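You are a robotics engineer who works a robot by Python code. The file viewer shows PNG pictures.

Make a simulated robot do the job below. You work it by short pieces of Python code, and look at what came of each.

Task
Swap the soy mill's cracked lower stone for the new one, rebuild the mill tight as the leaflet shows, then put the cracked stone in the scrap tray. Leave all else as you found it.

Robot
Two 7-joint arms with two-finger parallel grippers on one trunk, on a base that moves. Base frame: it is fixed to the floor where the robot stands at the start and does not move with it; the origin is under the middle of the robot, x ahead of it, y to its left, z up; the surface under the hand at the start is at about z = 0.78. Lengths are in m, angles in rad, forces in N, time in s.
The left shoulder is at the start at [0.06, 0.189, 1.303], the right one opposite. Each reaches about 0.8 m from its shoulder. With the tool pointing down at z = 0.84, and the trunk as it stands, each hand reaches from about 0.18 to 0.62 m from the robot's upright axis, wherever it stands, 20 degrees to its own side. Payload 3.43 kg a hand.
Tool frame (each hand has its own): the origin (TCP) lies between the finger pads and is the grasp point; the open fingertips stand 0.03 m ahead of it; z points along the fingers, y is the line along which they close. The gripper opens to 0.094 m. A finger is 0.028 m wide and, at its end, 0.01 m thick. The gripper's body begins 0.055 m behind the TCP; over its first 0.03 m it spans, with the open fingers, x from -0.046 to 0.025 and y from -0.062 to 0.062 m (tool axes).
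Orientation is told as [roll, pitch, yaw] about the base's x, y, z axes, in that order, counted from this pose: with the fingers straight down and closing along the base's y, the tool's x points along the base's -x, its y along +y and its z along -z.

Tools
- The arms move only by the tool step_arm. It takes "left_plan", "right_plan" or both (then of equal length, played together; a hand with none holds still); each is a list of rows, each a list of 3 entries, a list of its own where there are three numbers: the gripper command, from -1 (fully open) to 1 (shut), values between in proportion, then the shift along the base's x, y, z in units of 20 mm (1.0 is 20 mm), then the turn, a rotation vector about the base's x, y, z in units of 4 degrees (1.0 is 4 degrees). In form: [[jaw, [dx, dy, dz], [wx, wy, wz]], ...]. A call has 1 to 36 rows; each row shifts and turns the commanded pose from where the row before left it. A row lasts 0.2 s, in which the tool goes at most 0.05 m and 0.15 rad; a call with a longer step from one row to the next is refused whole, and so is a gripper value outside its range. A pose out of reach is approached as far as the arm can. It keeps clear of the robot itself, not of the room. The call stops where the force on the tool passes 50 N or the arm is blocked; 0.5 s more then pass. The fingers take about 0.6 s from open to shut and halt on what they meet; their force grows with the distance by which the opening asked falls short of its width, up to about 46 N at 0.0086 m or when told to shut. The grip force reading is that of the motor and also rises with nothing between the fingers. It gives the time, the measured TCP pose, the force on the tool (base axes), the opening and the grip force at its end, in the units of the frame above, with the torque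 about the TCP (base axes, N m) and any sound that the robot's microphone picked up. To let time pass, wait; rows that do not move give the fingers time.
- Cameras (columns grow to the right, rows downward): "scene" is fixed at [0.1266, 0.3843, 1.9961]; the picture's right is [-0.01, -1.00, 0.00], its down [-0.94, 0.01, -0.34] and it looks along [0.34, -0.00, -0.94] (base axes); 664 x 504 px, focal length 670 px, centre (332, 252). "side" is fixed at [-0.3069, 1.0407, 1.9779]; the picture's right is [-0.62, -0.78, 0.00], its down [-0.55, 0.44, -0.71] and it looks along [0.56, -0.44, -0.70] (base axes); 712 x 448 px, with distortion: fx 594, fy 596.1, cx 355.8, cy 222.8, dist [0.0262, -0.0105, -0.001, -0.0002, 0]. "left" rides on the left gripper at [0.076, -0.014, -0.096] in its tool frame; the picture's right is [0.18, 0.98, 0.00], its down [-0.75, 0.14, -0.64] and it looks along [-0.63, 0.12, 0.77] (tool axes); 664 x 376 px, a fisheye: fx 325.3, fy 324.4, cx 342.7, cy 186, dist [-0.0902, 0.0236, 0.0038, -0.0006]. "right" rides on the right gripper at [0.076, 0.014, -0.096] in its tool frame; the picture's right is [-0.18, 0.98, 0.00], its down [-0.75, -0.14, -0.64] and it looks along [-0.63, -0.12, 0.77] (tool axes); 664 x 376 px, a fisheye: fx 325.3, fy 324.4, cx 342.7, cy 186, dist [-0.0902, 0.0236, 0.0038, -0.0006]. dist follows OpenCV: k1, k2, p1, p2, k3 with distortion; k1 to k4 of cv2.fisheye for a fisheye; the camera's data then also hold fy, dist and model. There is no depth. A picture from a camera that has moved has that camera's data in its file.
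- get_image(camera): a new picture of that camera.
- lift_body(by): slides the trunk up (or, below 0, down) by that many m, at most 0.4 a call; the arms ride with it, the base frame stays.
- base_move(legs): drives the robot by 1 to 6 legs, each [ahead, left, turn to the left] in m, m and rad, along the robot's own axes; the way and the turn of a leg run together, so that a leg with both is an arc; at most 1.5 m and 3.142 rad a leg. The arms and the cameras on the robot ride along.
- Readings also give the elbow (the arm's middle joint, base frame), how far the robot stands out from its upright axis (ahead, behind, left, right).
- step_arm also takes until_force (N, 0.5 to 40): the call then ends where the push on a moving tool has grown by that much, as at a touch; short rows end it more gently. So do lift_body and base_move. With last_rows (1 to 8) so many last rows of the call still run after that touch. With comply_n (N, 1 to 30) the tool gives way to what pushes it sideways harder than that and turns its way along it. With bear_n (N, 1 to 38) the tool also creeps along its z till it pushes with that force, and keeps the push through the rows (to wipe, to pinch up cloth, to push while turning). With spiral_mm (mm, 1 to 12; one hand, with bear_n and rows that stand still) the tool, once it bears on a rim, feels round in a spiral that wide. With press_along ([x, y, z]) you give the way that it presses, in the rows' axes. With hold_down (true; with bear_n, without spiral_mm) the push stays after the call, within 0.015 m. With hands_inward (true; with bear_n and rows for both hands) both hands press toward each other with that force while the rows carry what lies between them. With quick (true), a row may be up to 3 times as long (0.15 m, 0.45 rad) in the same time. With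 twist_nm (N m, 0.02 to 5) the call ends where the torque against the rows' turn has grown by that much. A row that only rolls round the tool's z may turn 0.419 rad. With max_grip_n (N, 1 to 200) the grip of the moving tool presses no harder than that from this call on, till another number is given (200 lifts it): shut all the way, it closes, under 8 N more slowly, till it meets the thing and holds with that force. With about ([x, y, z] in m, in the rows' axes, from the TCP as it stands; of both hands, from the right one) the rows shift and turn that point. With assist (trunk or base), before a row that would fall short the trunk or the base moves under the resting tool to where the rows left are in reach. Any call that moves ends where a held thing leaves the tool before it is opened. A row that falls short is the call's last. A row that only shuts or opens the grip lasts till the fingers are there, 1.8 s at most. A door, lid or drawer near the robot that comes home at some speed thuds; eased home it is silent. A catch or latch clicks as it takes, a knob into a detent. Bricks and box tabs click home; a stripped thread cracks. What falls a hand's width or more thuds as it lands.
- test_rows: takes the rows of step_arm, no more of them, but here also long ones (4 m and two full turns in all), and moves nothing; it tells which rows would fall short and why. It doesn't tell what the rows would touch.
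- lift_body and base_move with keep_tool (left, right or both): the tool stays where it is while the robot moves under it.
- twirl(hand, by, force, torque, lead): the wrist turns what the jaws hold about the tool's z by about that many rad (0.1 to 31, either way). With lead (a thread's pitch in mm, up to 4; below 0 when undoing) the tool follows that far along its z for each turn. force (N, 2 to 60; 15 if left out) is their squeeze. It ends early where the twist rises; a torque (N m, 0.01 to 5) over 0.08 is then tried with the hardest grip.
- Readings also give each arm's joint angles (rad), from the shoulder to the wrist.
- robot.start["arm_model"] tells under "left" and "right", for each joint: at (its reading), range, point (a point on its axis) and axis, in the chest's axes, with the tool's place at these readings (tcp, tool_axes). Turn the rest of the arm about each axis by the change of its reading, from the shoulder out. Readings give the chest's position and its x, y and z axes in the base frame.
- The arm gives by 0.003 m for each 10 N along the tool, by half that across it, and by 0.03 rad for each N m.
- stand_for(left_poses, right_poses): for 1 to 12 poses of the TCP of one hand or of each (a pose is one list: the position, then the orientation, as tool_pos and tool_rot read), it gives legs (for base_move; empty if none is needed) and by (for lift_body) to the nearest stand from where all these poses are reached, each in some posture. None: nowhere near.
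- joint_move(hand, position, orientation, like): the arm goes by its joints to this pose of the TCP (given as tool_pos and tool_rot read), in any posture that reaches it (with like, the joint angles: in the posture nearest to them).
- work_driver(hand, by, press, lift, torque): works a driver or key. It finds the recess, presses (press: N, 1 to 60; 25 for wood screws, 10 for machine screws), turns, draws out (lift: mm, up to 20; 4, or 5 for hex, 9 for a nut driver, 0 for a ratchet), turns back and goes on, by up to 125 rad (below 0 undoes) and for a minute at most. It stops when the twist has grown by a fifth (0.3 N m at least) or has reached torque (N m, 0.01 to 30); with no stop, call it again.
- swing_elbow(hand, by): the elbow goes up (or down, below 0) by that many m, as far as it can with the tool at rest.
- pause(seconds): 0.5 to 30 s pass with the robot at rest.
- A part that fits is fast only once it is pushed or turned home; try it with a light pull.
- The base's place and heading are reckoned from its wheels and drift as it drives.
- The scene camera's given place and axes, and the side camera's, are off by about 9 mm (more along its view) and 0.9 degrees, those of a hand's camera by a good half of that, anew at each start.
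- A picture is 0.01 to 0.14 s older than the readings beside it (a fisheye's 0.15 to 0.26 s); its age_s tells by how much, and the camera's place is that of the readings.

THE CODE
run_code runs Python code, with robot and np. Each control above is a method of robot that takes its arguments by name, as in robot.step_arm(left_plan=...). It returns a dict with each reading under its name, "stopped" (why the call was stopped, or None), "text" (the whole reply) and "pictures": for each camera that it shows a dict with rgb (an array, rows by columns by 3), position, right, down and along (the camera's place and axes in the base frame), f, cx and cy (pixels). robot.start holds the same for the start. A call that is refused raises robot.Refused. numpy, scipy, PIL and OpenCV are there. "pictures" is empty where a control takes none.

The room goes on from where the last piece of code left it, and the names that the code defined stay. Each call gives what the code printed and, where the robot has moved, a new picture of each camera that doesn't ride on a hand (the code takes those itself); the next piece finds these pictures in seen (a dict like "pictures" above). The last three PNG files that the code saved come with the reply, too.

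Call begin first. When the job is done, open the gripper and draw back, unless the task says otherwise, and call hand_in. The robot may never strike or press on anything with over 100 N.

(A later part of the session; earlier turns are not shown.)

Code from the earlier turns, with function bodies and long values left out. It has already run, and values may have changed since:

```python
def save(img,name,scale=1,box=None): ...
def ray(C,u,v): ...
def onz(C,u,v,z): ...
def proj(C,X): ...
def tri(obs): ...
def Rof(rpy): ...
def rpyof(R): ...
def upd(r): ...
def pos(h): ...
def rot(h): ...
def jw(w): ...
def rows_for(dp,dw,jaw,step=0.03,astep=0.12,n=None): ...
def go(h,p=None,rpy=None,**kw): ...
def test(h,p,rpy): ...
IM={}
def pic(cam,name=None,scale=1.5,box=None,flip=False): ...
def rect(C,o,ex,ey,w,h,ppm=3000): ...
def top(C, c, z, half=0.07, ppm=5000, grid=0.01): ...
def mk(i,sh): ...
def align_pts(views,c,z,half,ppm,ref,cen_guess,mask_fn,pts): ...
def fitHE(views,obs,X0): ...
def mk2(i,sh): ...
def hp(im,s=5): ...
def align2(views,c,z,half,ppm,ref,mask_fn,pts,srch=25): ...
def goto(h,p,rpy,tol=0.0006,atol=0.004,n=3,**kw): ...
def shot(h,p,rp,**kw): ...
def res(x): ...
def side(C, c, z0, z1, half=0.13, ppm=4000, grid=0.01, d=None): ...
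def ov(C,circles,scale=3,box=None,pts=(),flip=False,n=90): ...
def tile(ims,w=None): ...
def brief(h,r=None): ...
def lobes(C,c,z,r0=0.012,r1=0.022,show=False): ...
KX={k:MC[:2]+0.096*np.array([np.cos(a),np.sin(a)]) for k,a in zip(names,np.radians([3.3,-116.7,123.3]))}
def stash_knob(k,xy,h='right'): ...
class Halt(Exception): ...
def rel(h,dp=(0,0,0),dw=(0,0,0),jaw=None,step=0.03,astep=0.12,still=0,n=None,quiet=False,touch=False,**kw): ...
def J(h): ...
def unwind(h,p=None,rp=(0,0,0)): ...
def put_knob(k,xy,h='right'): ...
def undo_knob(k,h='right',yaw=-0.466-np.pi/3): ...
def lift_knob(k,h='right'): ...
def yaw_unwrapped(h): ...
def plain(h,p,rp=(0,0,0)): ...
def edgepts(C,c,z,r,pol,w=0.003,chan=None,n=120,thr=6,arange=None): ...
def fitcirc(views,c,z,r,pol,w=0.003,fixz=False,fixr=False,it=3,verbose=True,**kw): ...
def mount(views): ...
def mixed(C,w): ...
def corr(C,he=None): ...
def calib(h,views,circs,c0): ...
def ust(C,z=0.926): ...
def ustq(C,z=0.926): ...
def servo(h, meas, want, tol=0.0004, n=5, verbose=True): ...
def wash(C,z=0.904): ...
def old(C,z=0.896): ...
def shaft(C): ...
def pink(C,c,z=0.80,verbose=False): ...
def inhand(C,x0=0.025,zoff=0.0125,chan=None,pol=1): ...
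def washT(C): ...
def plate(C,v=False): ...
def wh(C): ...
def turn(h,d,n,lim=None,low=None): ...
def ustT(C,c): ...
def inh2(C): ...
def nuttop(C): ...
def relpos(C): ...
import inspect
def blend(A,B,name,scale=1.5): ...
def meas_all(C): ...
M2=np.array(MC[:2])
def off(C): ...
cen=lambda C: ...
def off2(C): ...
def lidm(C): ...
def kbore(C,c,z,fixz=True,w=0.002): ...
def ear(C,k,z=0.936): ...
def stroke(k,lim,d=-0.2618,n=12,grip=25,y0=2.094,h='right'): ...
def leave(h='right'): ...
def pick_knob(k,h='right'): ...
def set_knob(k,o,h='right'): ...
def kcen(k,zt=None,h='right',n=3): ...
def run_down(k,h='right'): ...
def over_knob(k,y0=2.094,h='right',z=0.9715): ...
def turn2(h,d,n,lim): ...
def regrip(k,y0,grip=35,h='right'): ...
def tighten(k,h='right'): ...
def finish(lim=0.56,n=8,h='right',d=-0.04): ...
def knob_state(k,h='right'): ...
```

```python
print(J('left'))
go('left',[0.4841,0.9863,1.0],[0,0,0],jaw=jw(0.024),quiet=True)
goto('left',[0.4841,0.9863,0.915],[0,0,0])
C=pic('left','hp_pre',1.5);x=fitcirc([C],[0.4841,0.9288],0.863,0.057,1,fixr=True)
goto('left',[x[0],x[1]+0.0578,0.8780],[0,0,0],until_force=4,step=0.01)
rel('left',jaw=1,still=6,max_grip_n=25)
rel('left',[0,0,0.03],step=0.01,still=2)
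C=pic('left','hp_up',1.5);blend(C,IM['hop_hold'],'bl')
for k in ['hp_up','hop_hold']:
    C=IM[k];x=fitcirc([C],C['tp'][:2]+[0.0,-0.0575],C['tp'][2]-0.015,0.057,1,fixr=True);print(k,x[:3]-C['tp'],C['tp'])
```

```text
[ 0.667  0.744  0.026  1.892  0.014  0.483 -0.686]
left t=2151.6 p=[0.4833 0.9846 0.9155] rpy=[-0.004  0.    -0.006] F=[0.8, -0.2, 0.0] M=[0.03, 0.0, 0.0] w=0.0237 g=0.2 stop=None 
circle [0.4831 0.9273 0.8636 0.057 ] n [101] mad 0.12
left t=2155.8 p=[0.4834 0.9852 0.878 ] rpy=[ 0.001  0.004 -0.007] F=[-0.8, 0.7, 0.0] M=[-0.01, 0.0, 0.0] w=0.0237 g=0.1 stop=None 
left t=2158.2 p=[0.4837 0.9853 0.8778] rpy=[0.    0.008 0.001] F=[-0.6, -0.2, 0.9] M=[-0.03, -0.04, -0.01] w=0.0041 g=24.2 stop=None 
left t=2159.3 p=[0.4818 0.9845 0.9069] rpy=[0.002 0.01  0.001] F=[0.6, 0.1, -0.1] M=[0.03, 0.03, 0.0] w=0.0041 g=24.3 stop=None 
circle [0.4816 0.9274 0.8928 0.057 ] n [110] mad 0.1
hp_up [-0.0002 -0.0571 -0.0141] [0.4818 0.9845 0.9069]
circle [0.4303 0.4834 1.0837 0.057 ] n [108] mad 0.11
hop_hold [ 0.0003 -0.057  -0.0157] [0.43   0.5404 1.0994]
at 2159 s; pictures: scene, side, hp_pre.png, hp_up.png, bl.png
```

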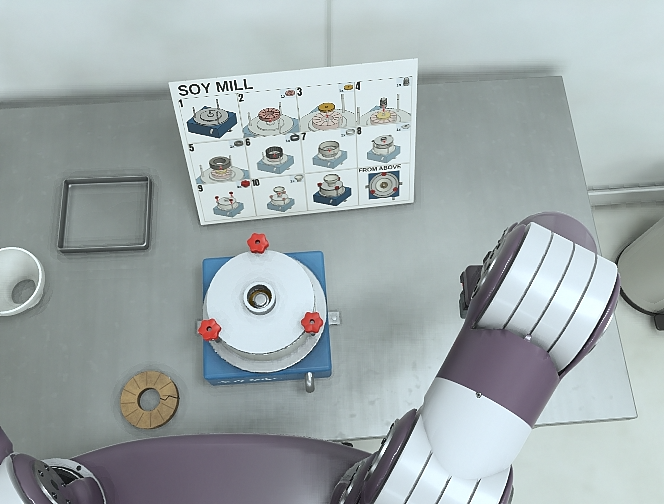

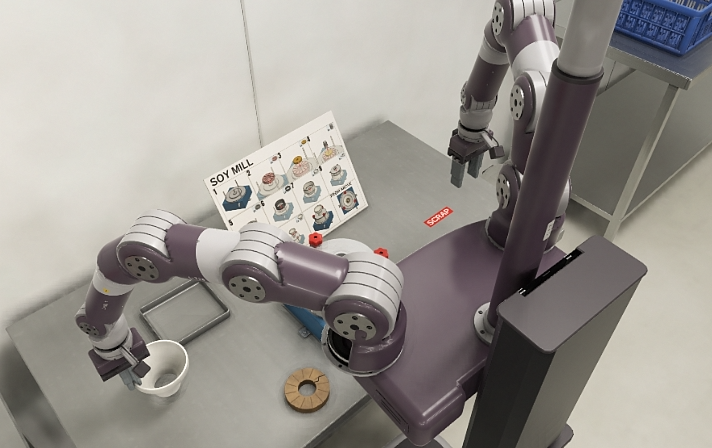

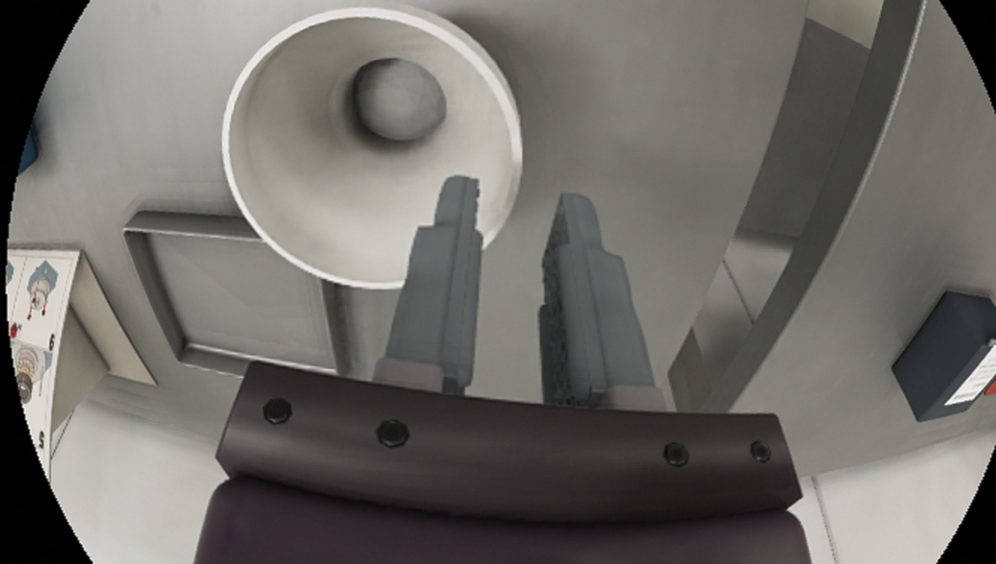

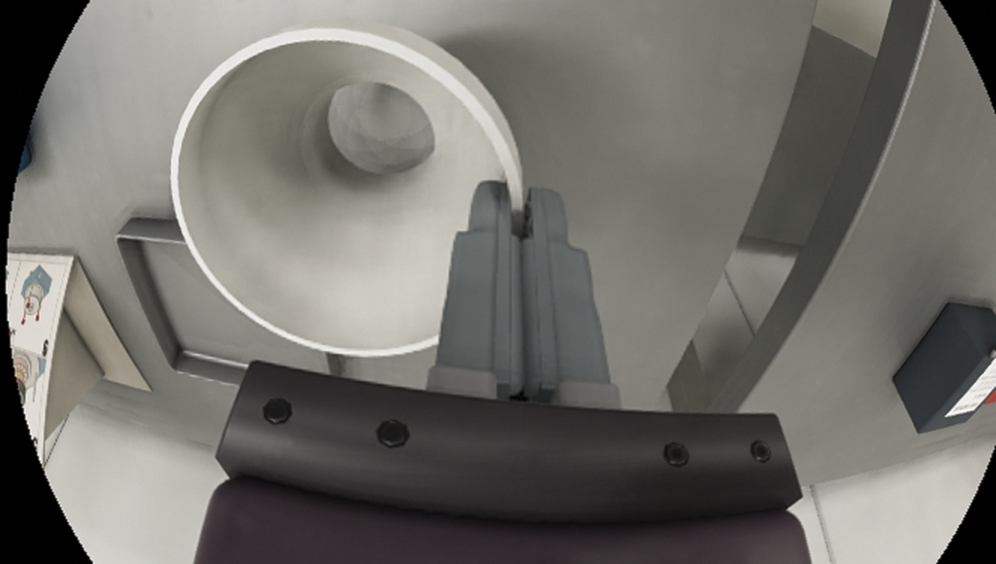

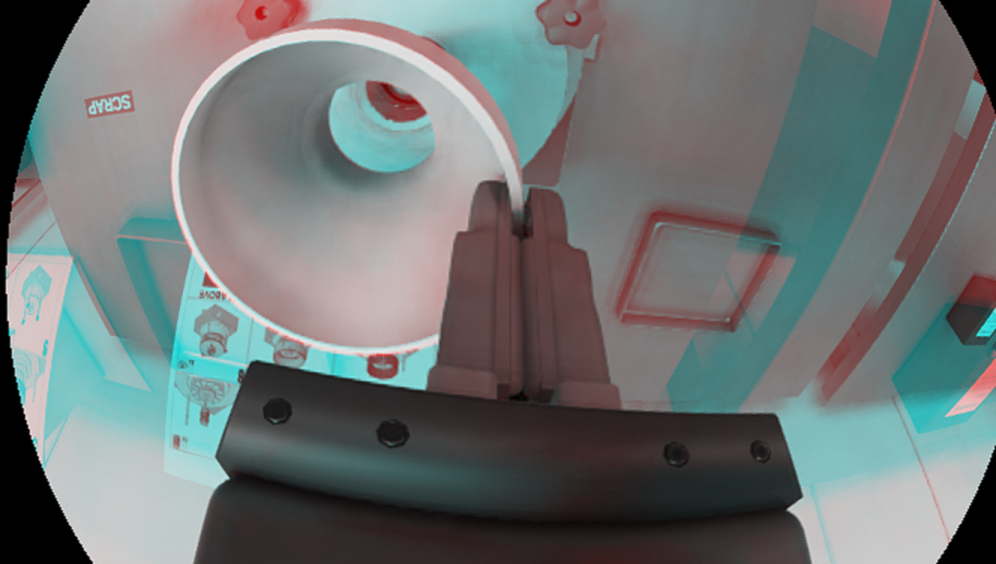

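```python
go('left',[0.4841,0.9863,1.10],[0,0,0],quiet=True,step=0.025)
goto('left',[0.4305,0.541,1.0994],[0,0,0],step=0.025)
C=pic('left');blend(C,IM['hop_hold'],'bl')
goto('left',[0.4305,0.541,1.060],[0,0,0],step=0.01,until_force=3)
C=pic('left','hp_over',2)
nk=fitcirc([C],C['tp'][:2]+[0,-0.0571],C['tp'][2]-0.098,0.028,0,w=0.003,fixz=True,thr=3)
cl=fitcirc([C],M2,0.955,0.0202,1,w=0.002,fixz=True)
```

```text
left t=2167.8 p=[0.4297 0.5414 1.0969] rpy=[-0.002  0.006 -0.006] F=[0.9, -0.5, -0.7] M=[0.06, 0.03, 0.0] w=0.0041 g=24.6 stop=None 
left t=2171.3 p=[0.4309 0.541  1.0604] rpy=[ 0.005  0.    -0.004] F=[1.5, -0.1, -0.2] M=[0.03, -0.01, 0.01] w=0.0041 g=24.0 stop=None 
circle [0.4327 0.4835 0.9624 0.0261] n [93] mad 0.43
circle [0.4304 0.484  0.955  0.0202] n [80] mad 0.22
at 2171 s; pictures: scene, side, bl.png, hp_over.png
```

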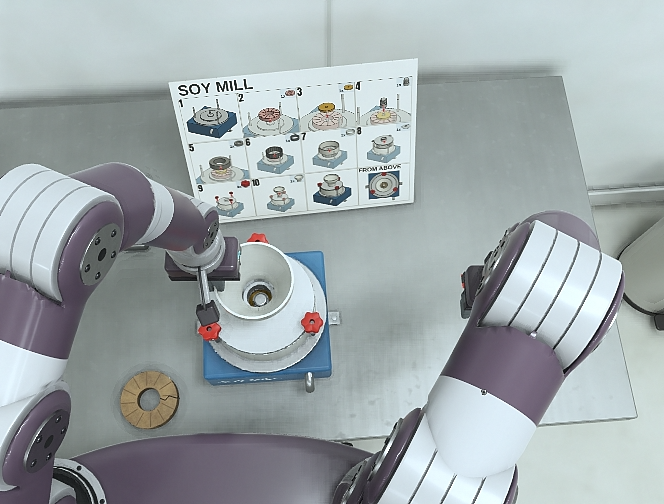

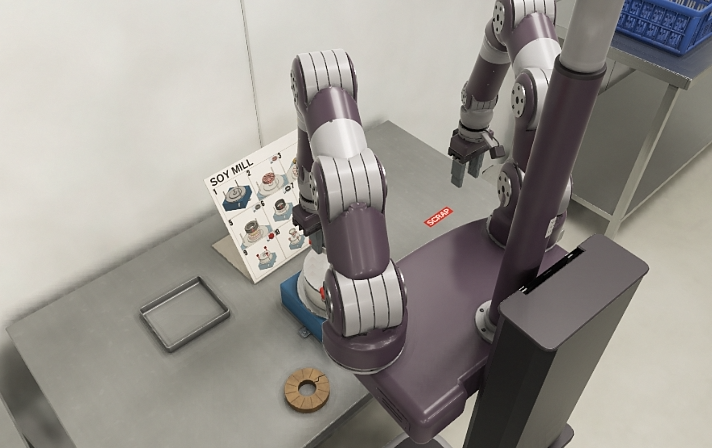

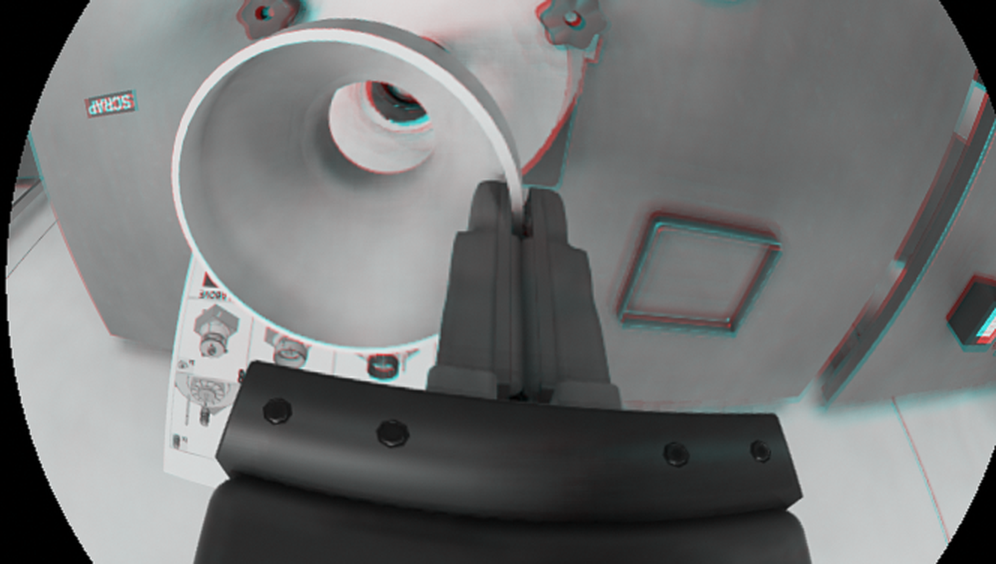

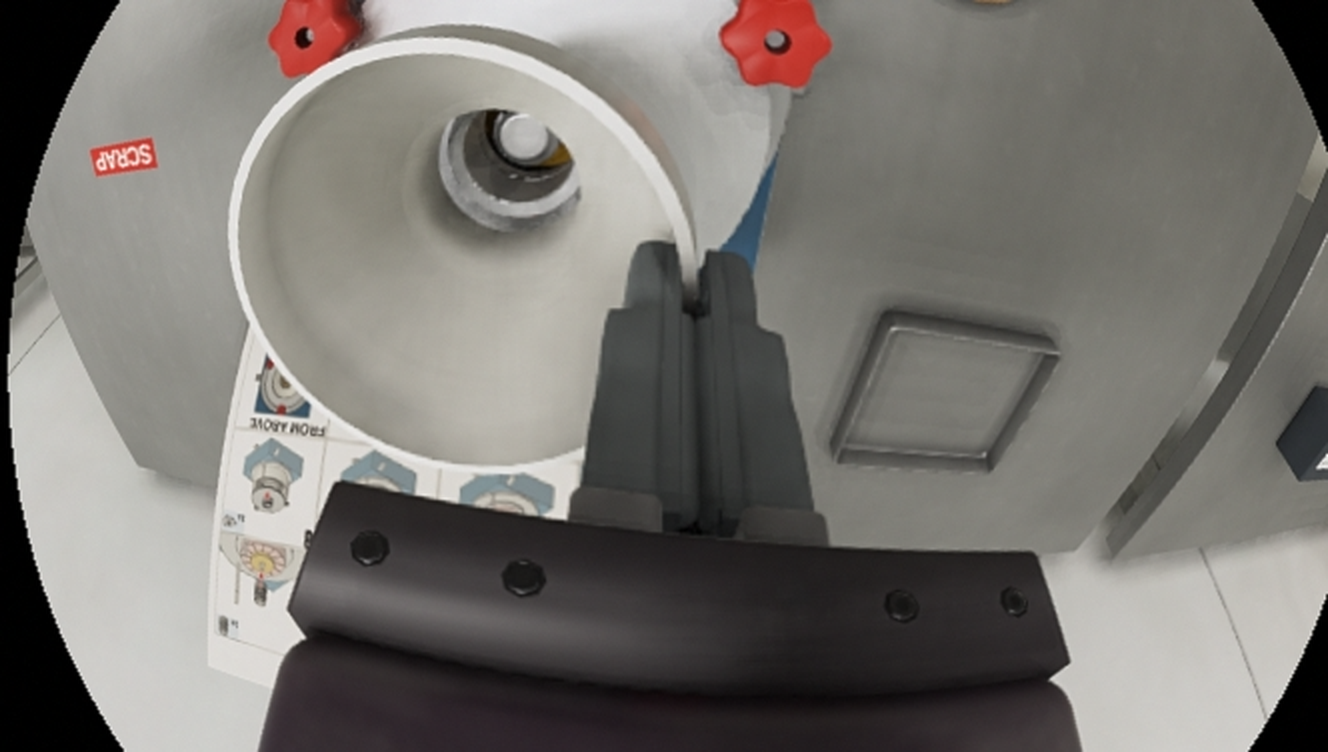

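```python
x=fitcirc([C],C['tp'][:2]+[0.0,-0.0575],C['tp'][2]-0.015,0.057,1,fixr=True);print(x[:3]-C['tp'])
r=rel('left',[-0.0005,0,-0.032],step=0.0015,until_force=3,touch=True,still=1)
C=pic('left','hp_down',2)
x=fitcirc([C],C['tp'][:2]+[0.0,-0.0575],C['tp'][2]-0.015,0.057,1,fixr=True);print(x[:3]-C['tp'])
```

```text
circle [0.4305 0.4843 1.0462 0.057 ] n [109] mad 0.11
[-0.0004 -0.0567 -0.0142]
left t=2176.0 p=[0.4304 0.5412 1.0332] rpy=[ 0.005  0.    -0.004] F=[1.1, 0.2, -0.7] M=[0.02, 0.02, 0.02] w=0.0041 g=24.2 stop=stopped in row 21 (left hand): FORCE 
circle [0.43   0.4844 1.0193 0.057 ] n [109] mad 0.11
[-0.0004 -0.0568 -0.0139]
at 2176 s; pictures: scene, side, hp_down.png
```

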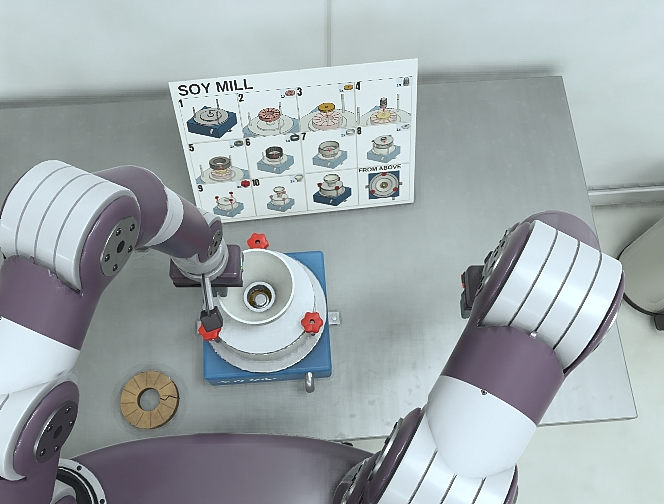

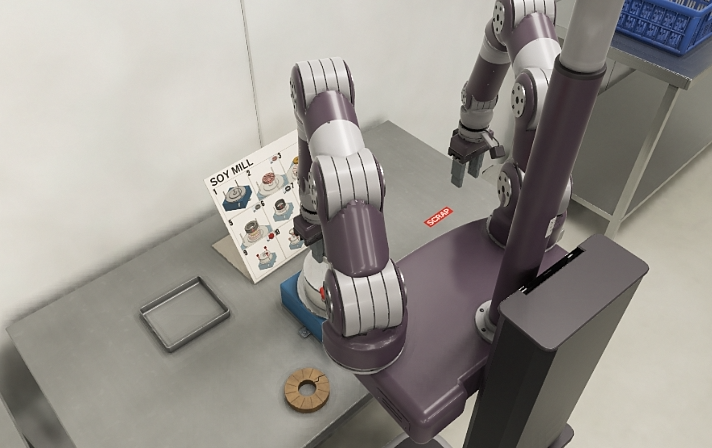

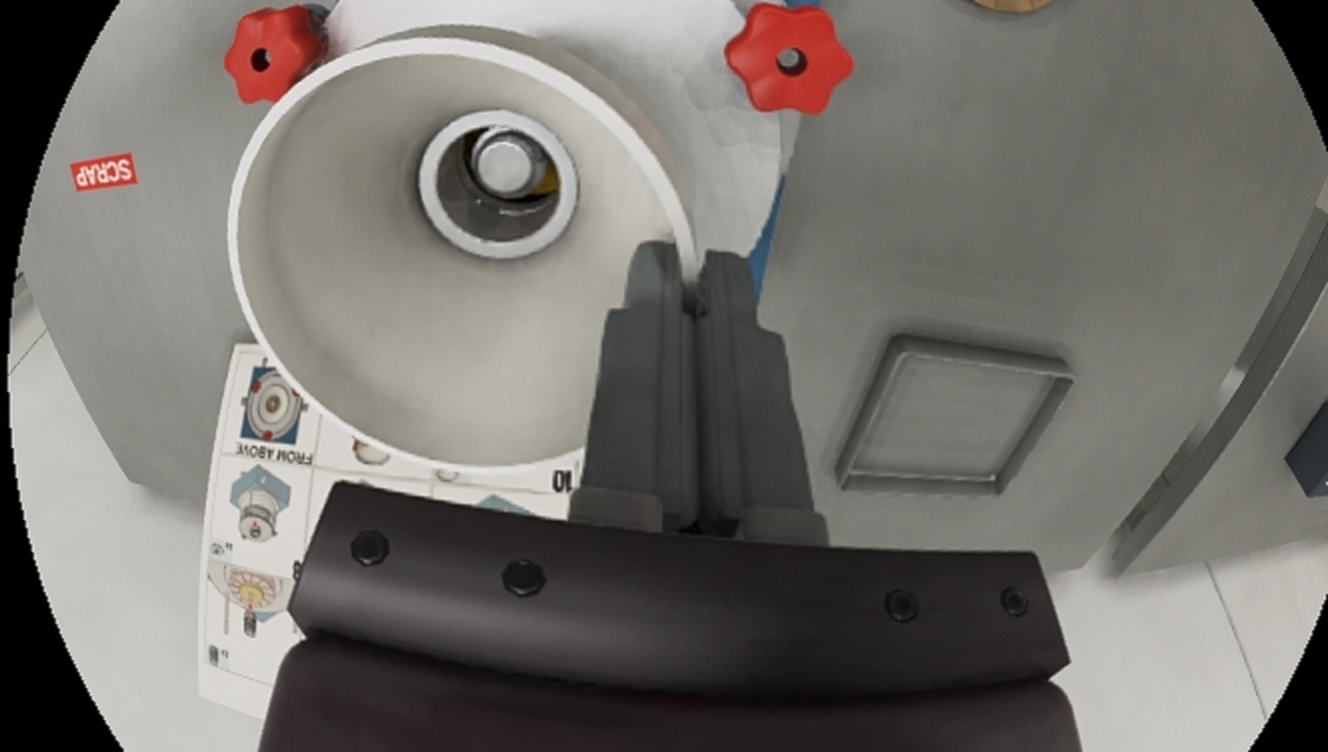

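```python
rel('left',[0,0,-0.0008],still=1,quiet=True)
rel('left',jaw=1,still=4,max_grip_n=5)
rel('left',jaw=jw(0.022),still=4)
rel('left',[0,0,0.05],step=0.008,until_force=4)
C=shot('left',[0.42,0.50,1.12],[0,0,0],jaw=-1);save(C['rgb'],'A.png',1.5)
x=fitcirc([C],M2,1.018,0.057,1,fixr=True);cl=fitcirc([C],M2,0.955,0.0202,1,w=0.002,fixz=True)
go('left',[0.33,0.85,1.08],[0,0,0],quiet=True)
S0=robot.start['pictures']['scene'];save(S0['rgb'],'start.png',1.6)
pic('scene','now.png'[:-4],1.6)
```

```text
left t=2177.8 p=[0.4306 0.5413 1.033 ] rpy=[0.003 0.003 0.002] F=[0.7, -0.7, -0.4] M=[0.01, 0.03, 0.01] w=0.0045 g=6.5 stop=None 
left t=2179.2 p=[0.4292 0.5415 1.0308] rpy=[0.003 0.005 0.002] F=[-0.2, 0.3, -0.6] M=[0.02, 0.0, 0.03] w=0.0217 g=0.0 stop=None 
left t=2181.7 p=[0.4297 0.5405 1.0816] rpy=[0.003 0.005 0.002] F=[-0.6, -0.3, 0.2] M=[-0.04, 0.04, 0.01] w=0.0217 g=0.1 stop=None 
circle [0.4309 0.4849 1.0167 0.057 ] n [117] mad 0.1
circle [0.4301 0.4847 0.955  0.0202] n [120] mad 0.19
at 2187 s; pictures: scene, side, A.png, start.png, now.png
```

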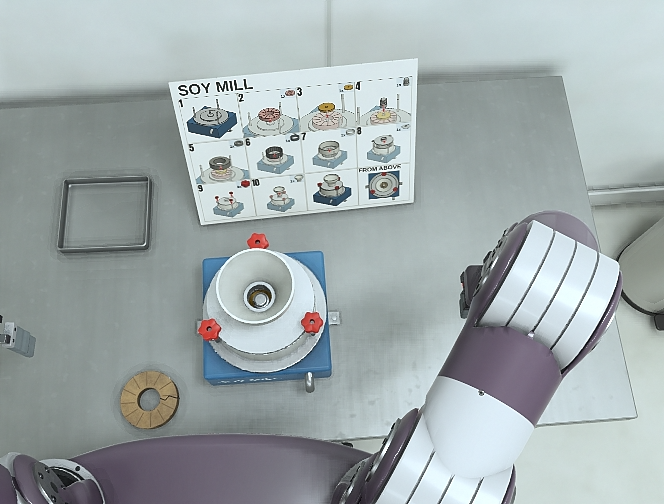

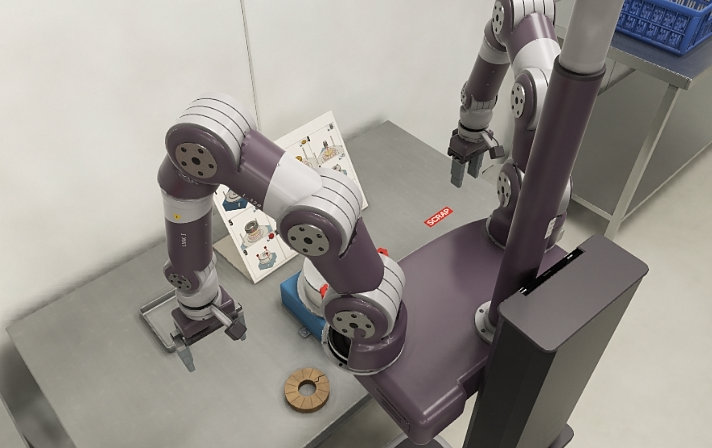

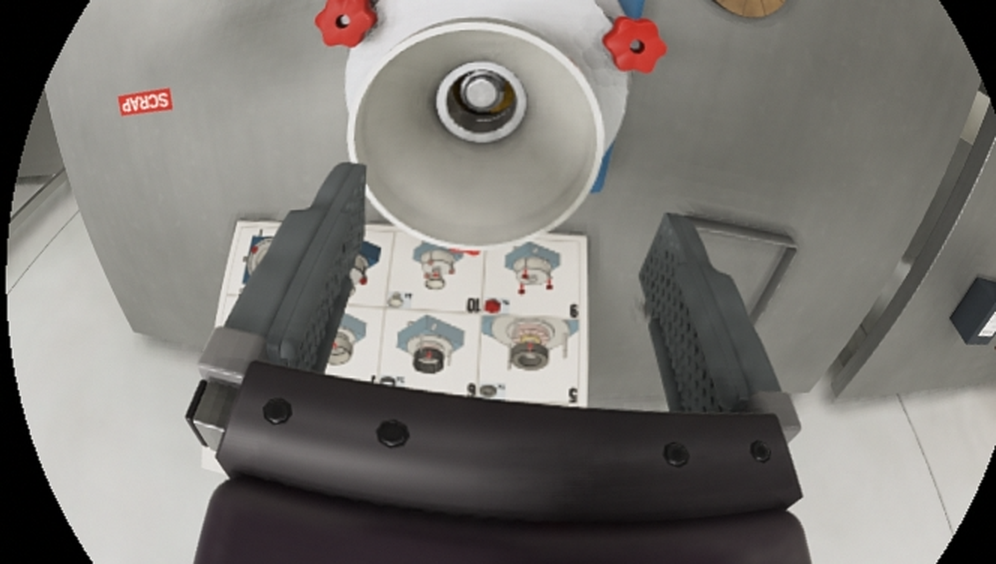

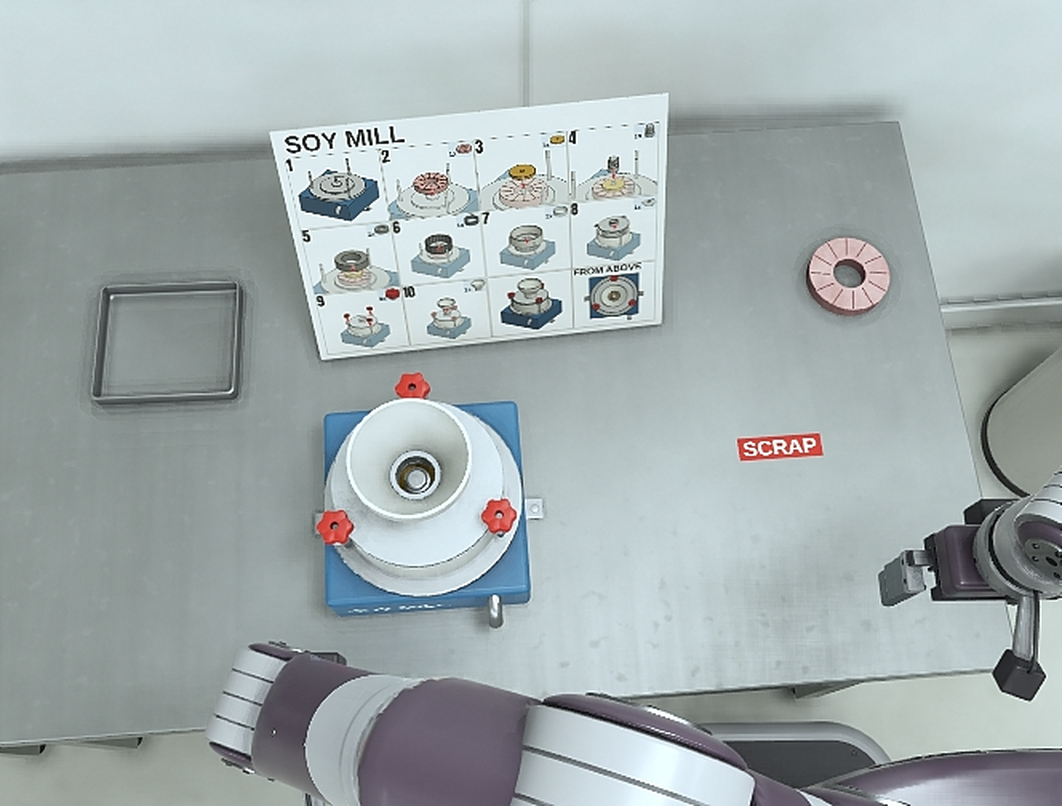

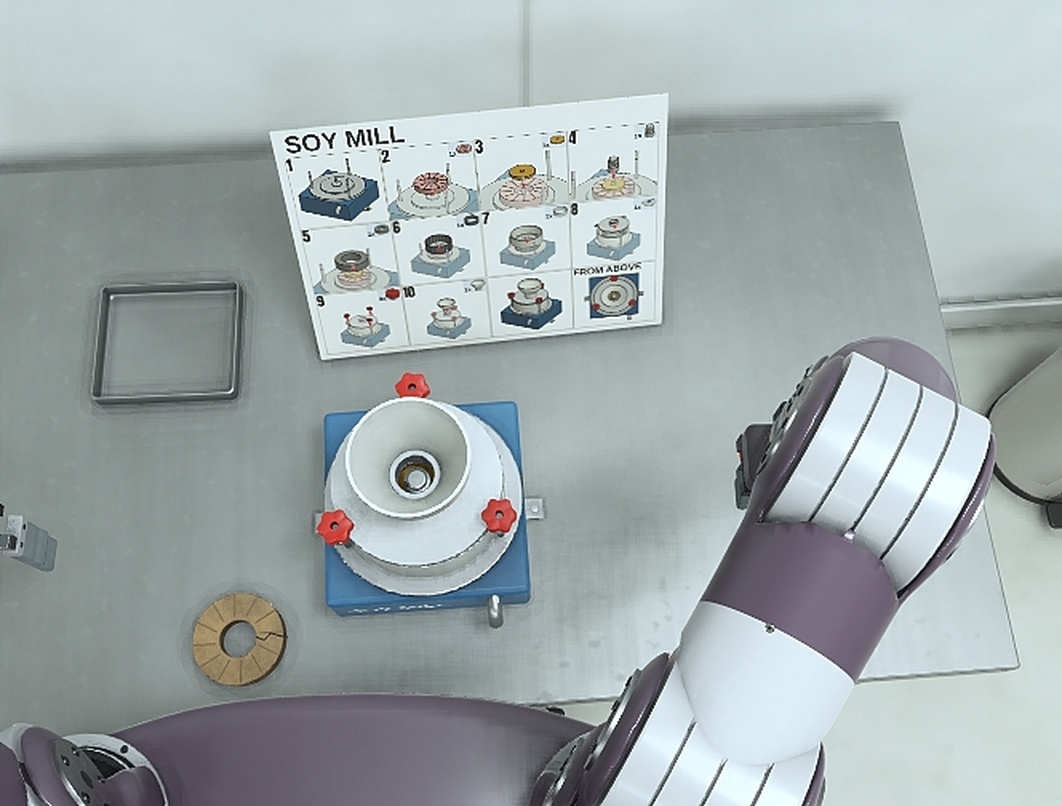

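```python
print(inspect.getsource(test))
go('left',[0.30,0.7223,1.0],[0,0,0],jaw=jw(0.052),quiet=True)
goto('left',[0.2906,0.7223,0.87],[0,0,0])
C=pic('left','old_pre',1.5)
x=fitcirc([C],[0.2906,0.6913],0.80,0.05,0,fixz=True);x2=fitcirc([C],[0.2906,0.6913],0.80,0.02,0,fixz=True)
print(J('left'))
print(test('left',[0.622,0.81,0.822],[0,0,1.571]))
S=seen['scene'] if 'scene' in seen else None
```

```text
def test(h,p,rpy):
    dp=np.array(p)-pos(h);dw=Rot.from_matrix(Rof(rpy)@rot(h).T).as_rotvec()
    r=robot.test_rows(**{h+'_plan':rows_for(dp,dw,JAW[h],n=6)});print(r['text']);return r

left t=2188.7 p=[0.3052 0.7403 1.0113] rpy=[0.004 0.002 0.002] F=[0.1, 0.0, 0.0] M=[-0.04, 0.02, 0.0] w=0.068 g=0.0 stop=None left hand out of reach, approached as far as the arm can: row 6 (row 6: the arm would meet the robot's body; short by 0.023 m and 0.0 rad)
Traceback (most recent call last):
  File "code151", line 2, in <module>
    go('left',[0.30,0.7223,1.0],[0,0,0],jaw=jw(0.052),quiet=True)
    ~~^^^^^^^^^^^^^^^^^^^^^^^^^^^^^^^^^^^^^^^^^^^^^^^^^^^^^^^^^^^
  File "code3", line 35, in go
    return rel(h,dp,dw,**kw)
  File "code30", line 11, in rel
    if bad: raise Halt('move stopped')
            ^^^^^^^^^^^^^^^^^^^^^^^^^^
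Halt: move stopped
at 2189 s; pictures: scene, side
```

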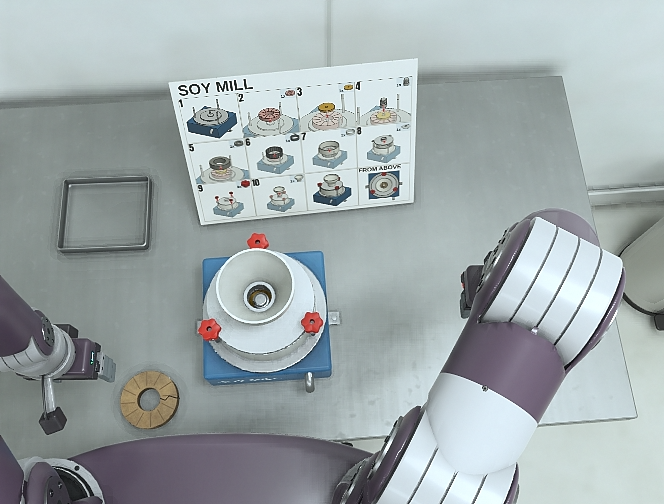

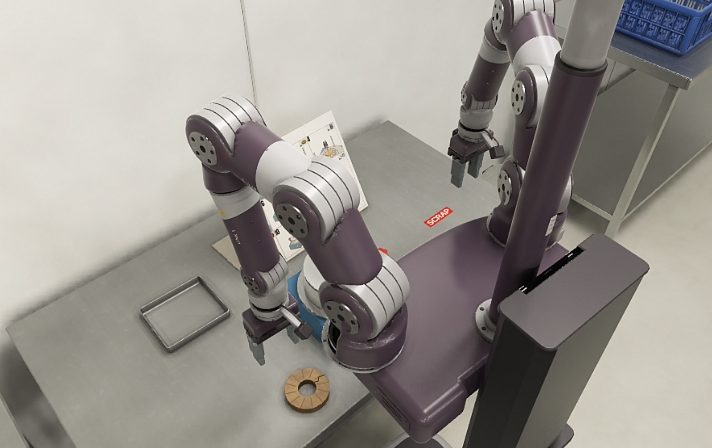

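```python
go('left',[0.32,0.76,0.90],[0,0,0],jaw=jw(0.052))
test('left',[0.2906,0.7223,0.86],[0,0,0]);test('left',[0.2906,0.7223,0.8134],[0,0,0])
test('left',[0.622,0.81,0.822],[0,0,1.571])
C=pic('left','old_pre',1.5)
x=fitcirc([C],[0.2906,0.6913],0.80,0.05,0,fixz=True);x2=fitcirc([C],[0.2906,0.6913],0.80,0.02,0,fixz=True)
```

```text
left t=2190.8 p=[0.3185 0.7598 0.899 ] rpy=[-0.003 -0.001  0.   ] F=[-1.0, -1.1, 0.3] M=[-0.01, 0.01, 0.01] w=0.0517 g=0.0 stop=None 
every row is in reach
every row is in reach
left hand would fall short: row 6 (row 6: joint 6 at its end (1 is at the shoulder); short by 0.007 m and 0.035 rad; the last pose is in reach with the trunk moved by -0.15 m; with assist the robot looks for a place from which the rows are in reach)
circle [0.2882 0.6884 0.8    0.0502] n [70] mad 0.36
circle [0.288  0.6885 0.8    0.0203] n [119] mad 0.18
at 2191 s; pictures: scene, side, old_pre.png
```

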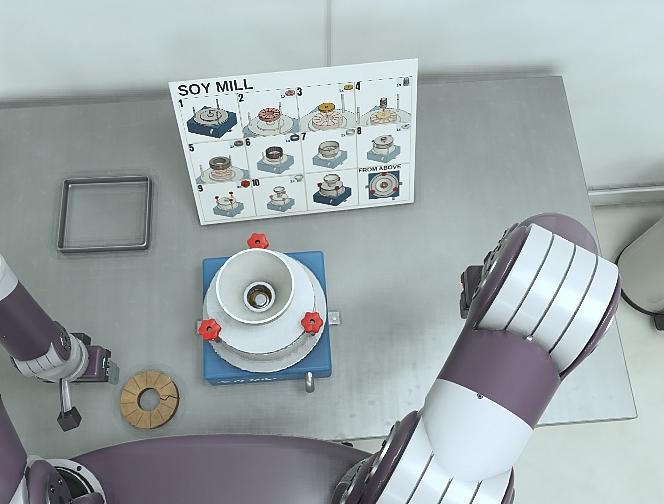

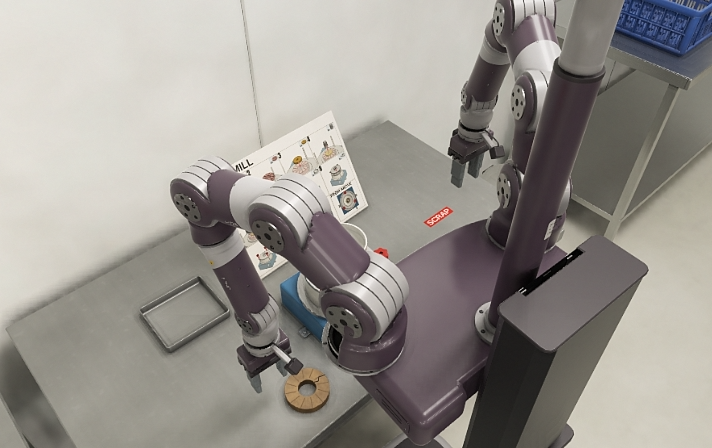

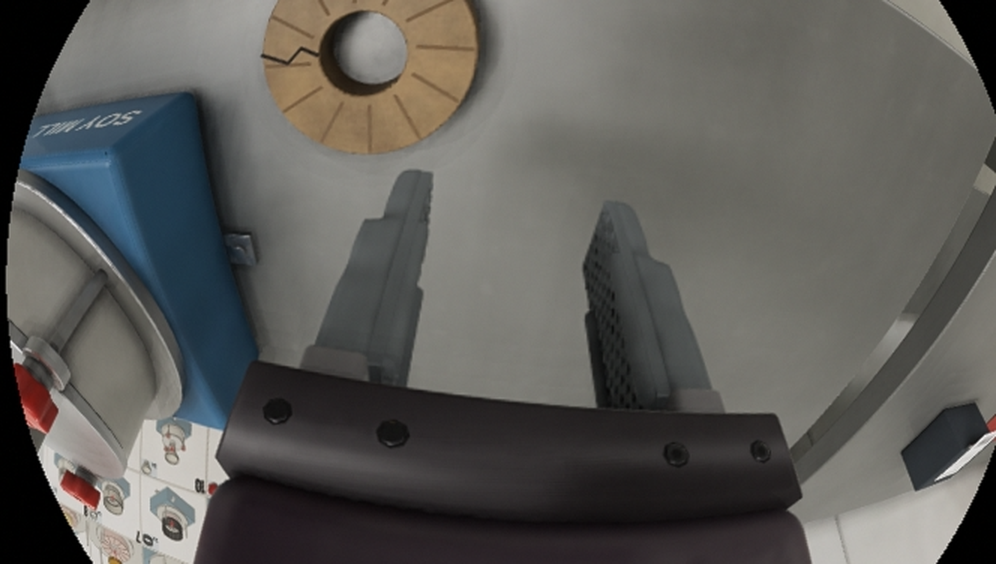

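```python
goto('left',[0.2881,0.7195,0.845],[0,0,0],step=0.015,until_force=6)
C=pic('left');x2=fitcirc([C],[0.2881,0.6885],0.80,0.02,0,fixz=True)
goto('left',[x2[0],x2[1]+0.031,0.8145],[0,0,0],step=0.006,until_force=4)
rel('left',jaw=1,still=6,max_grip_n=45)
rel('left',[0,0,0.04],step=0.01,still=2)
C=pic('left','old_up',1.5);x=fitcirc([C],C['tp'][:2]+[0,-0.0335],C['tp'][2]-0.0145,0.05,0,fixr=True);print(x[:3]-C['tp'])
go('left',[0.40,0.82,0.89],[0,0,0],step=0.02,quiet=True)
go('left',[0.52,0.83,0.90],[0,0,0],step=0.02,still=2)
pic('left','tray1',1.5);print(J('left'))
```

```text
left t=2195.8 p=[0.2866 0.72   0.8455] rpy=[0.01  0.    0.001] F=[0.0, -0.1, -0.2] M=[-0.01, 0.02, 0.0] w=0.0517 g=0.0 stop=None 
circle [0.2885 0.6911 0.8    0.0207] n [107] mad 0.21
left t=2197.5 p=[0.2884 0.7221 0.8142] rpy=[-0.001  0.002  0.   ] F=[0.5, -0.4, -0.7] M=[-0.02, 0.01, 0.02] w=0.0517 g=0.1 stop=None 
left t=2199.2 p=[0.2882 0.7211 0.8146] rpy=[-0.005  0.005  0.   ] F=[-0.6, -1.5, 3.3] M=[0.08, -0.15, -0.02] w=0.0343 g=46.5 stop=None 
left t=2200.5 p=[0.2892 0.7217 0.855 ] rpy=[-0.004  0.007  0.   ] F=[0.8, -0.1, -3.3] M=[0.12, -0.01, 0.05] w=0.0343 g=45.8 stop=None 
circle [0.2882 0.6899 0.8421 0.05  ] n [102] mad 0.12
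[-0.001  -0.0318 -0.0129]
left t=2205.9 p=[0.5191 0.8304 0.8989] rpy=[ 0.001 -0.001 -0.001] F=[0.3, -0.8, -3.6] M=[0.08, -0.02, 0.02] w=0.0343 g=46.0 stop=None 
[ 0.337  1.192  0.255  1.333  0.003  0.358 -0.344]
at 2206 s; pictures: scene, side, old_up.png, tray1.png
```

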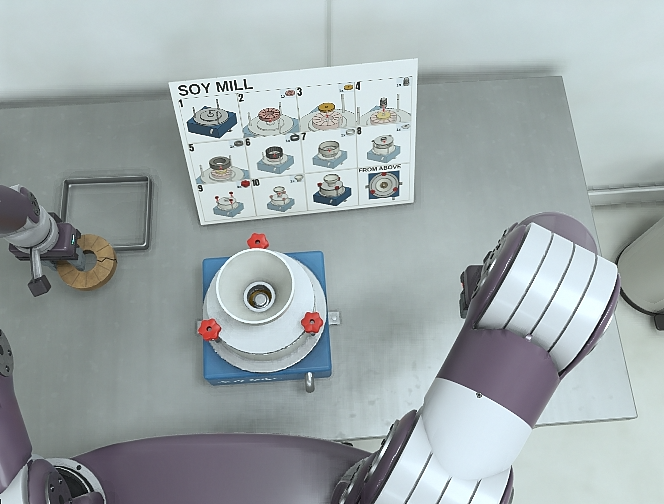

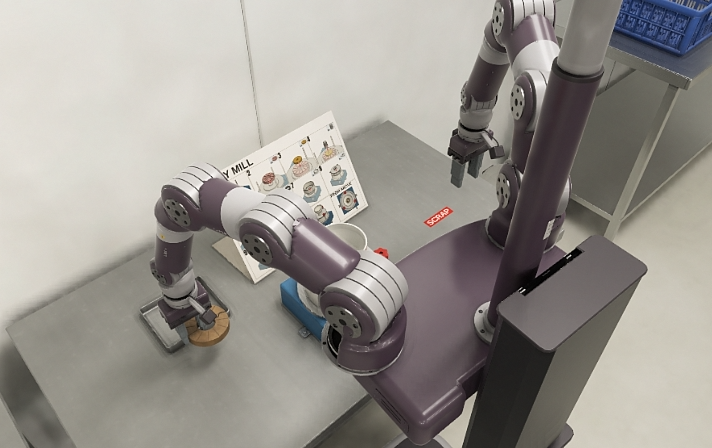

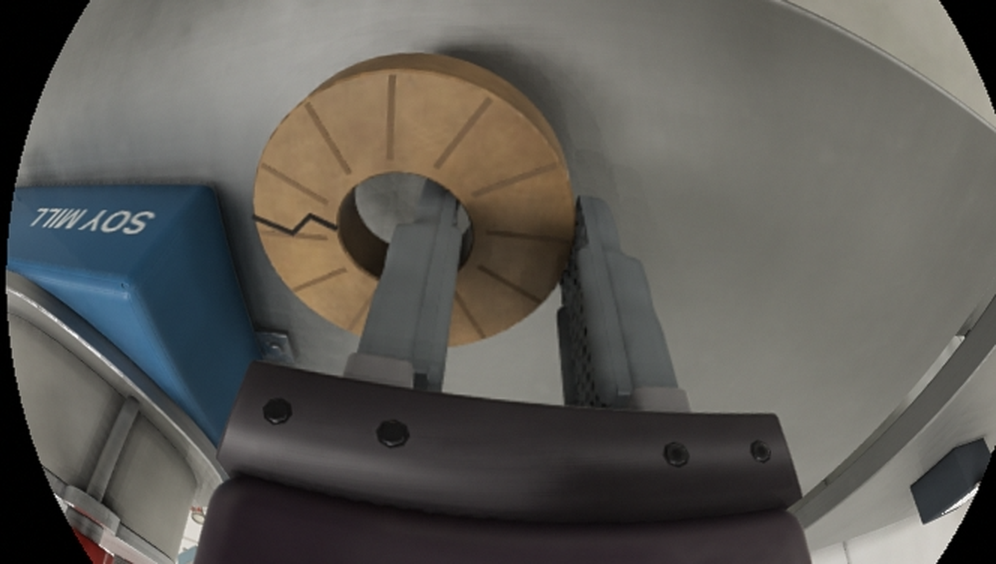

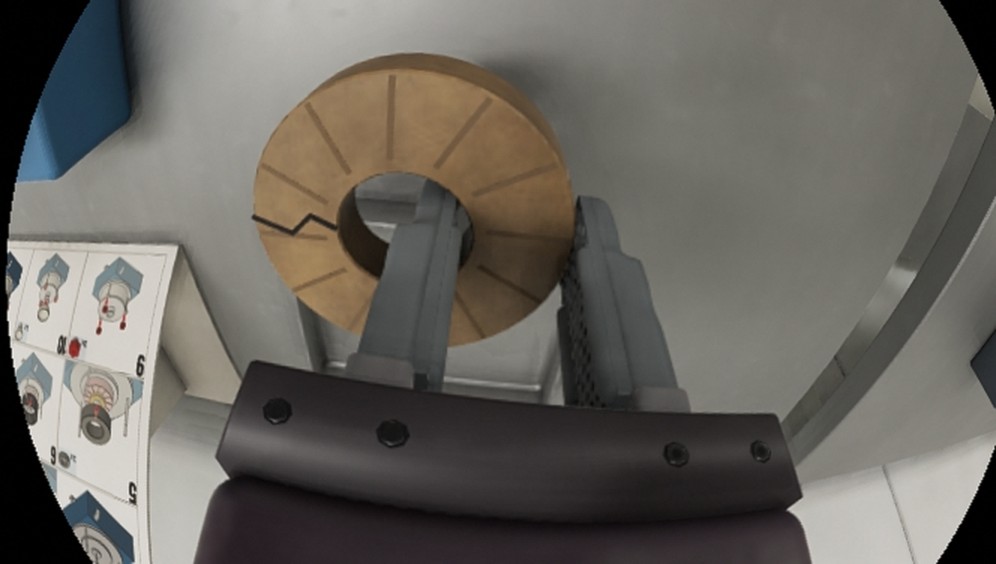

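```python
def tri(obs):
    A=np.zeros((3,3));b=np.zeros(3)
    for C,uv in obs:
        C=corr(C);d=ray(C,*uv);d=d/np.linalg.norm(d);P=np.eye(3)-np.outer(d,d);A+=P;b+=P@C['position']
    return np.linalg.solve(A,b)
def onz(C,uv,z):
    C=corr(C);d=ray(C,*uv);return C['position']+d*(z-C['position'][2])/d[2]
for nm,sc,pts in [('hp_down',2,[(900,338),(1071,370),(1000,490),(838,486)]),('kF_over',2,[(1097,170),(1261,165),(1226,327),(1077,360)]),('h_over',1.5,[(640,243),(777,268),(727,357)])]:
    print(nm,[onz(IM[nm],np.array(p)/sc,0.803).round(3)[:2] for p in pts])
print([onz(S0,np.array(p)/1.6,0.803).round(3)[:2] for p in [(238,398),(94,400),(103,286),(242,283)]])
test('left',[0.62,0.81,0.90],[0,0,1.571])
test('left',[0.61,0.81,0.82],[0,0,1.571])
```

```text
hp_down [array([0.568, 0.716]), array([0.567, 0.88 ]), array([0.713, 0.891]), array([0.723, 0.726])]
kF_over [array([0.576, 0.723]), array([0.571, 0.89 ]), array([0.714, 0.899]), array([0.719, 0.734])]
h_over [array([0.571, 0.715]), array([0.569, 0.879]), array([0.71 , 0.888])]
[array([0.571, 0.726]), array([0.571, 0.897]), array([0.721, 0.905]), array([0.722, 0.734])]
every row is in reach
every row is in reach
at 2206 s; pictures: scene, side
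```

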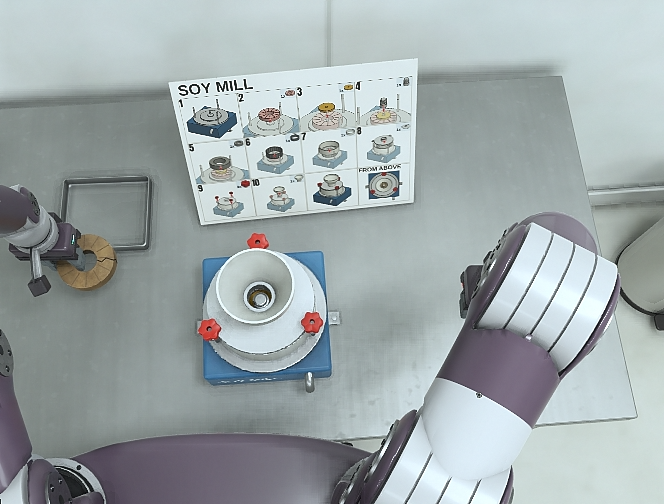

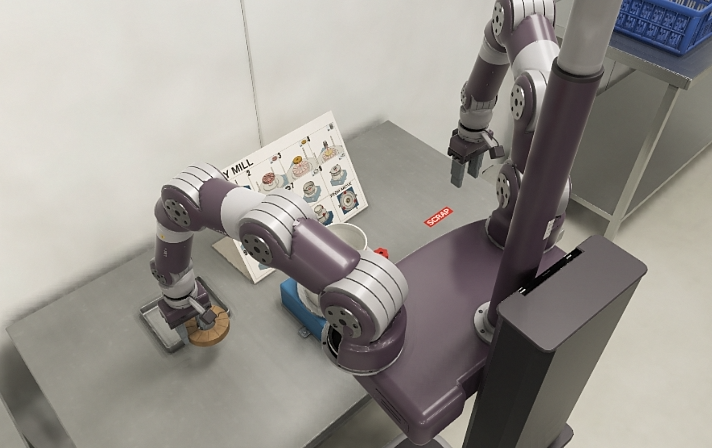

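```python
r=upd(robot.base_move(legs=[[0.07,0,0]]));brief('left');print([l for l in r['text'].split('\n') if l.startswith('robot x')])
test('left',[0.647,0.833,0.818],[0,0,0])
goto('left',[0.647,0.833,0.865],[0,0,0],step=0.015,until_force=6)
C=pic('left','tray2',1.5);print(J('left'))
S=pic('scene');save(S['rgb'],'sc.png',4,(0,130,220,300))
S=pic('side');save(S['rgb'],'sd.png',4,(110,230,290,380))
```

```text
left t=2207.6 p=[0.5874 0.831  0.9004] rpy=[-0.004  0.002  0.002] F=[-0.3, -0.3, -3.0] M=[0.13, 0.0, 0.02] w=0.0343 g=45.6 stop=None 
['robot x, y, heading: [0.1145, 0.4957, 0.006]']
every row is in reach
left t=2212.8 p=[0.6476 0.8342 0.8656] rpy=[-0.004  0.005  0.004] F=[-0.1, -0.6, -2.8] M=[0.12, -0.01, -0.02] w=0.0343 g=45.2 stop=None 
[ 0.302  1.491  0.103  0.956  0.005  0.592 -0.305]
at 2213 s; pictures: scene, side, tray2.png, sc.png, sd.png
```

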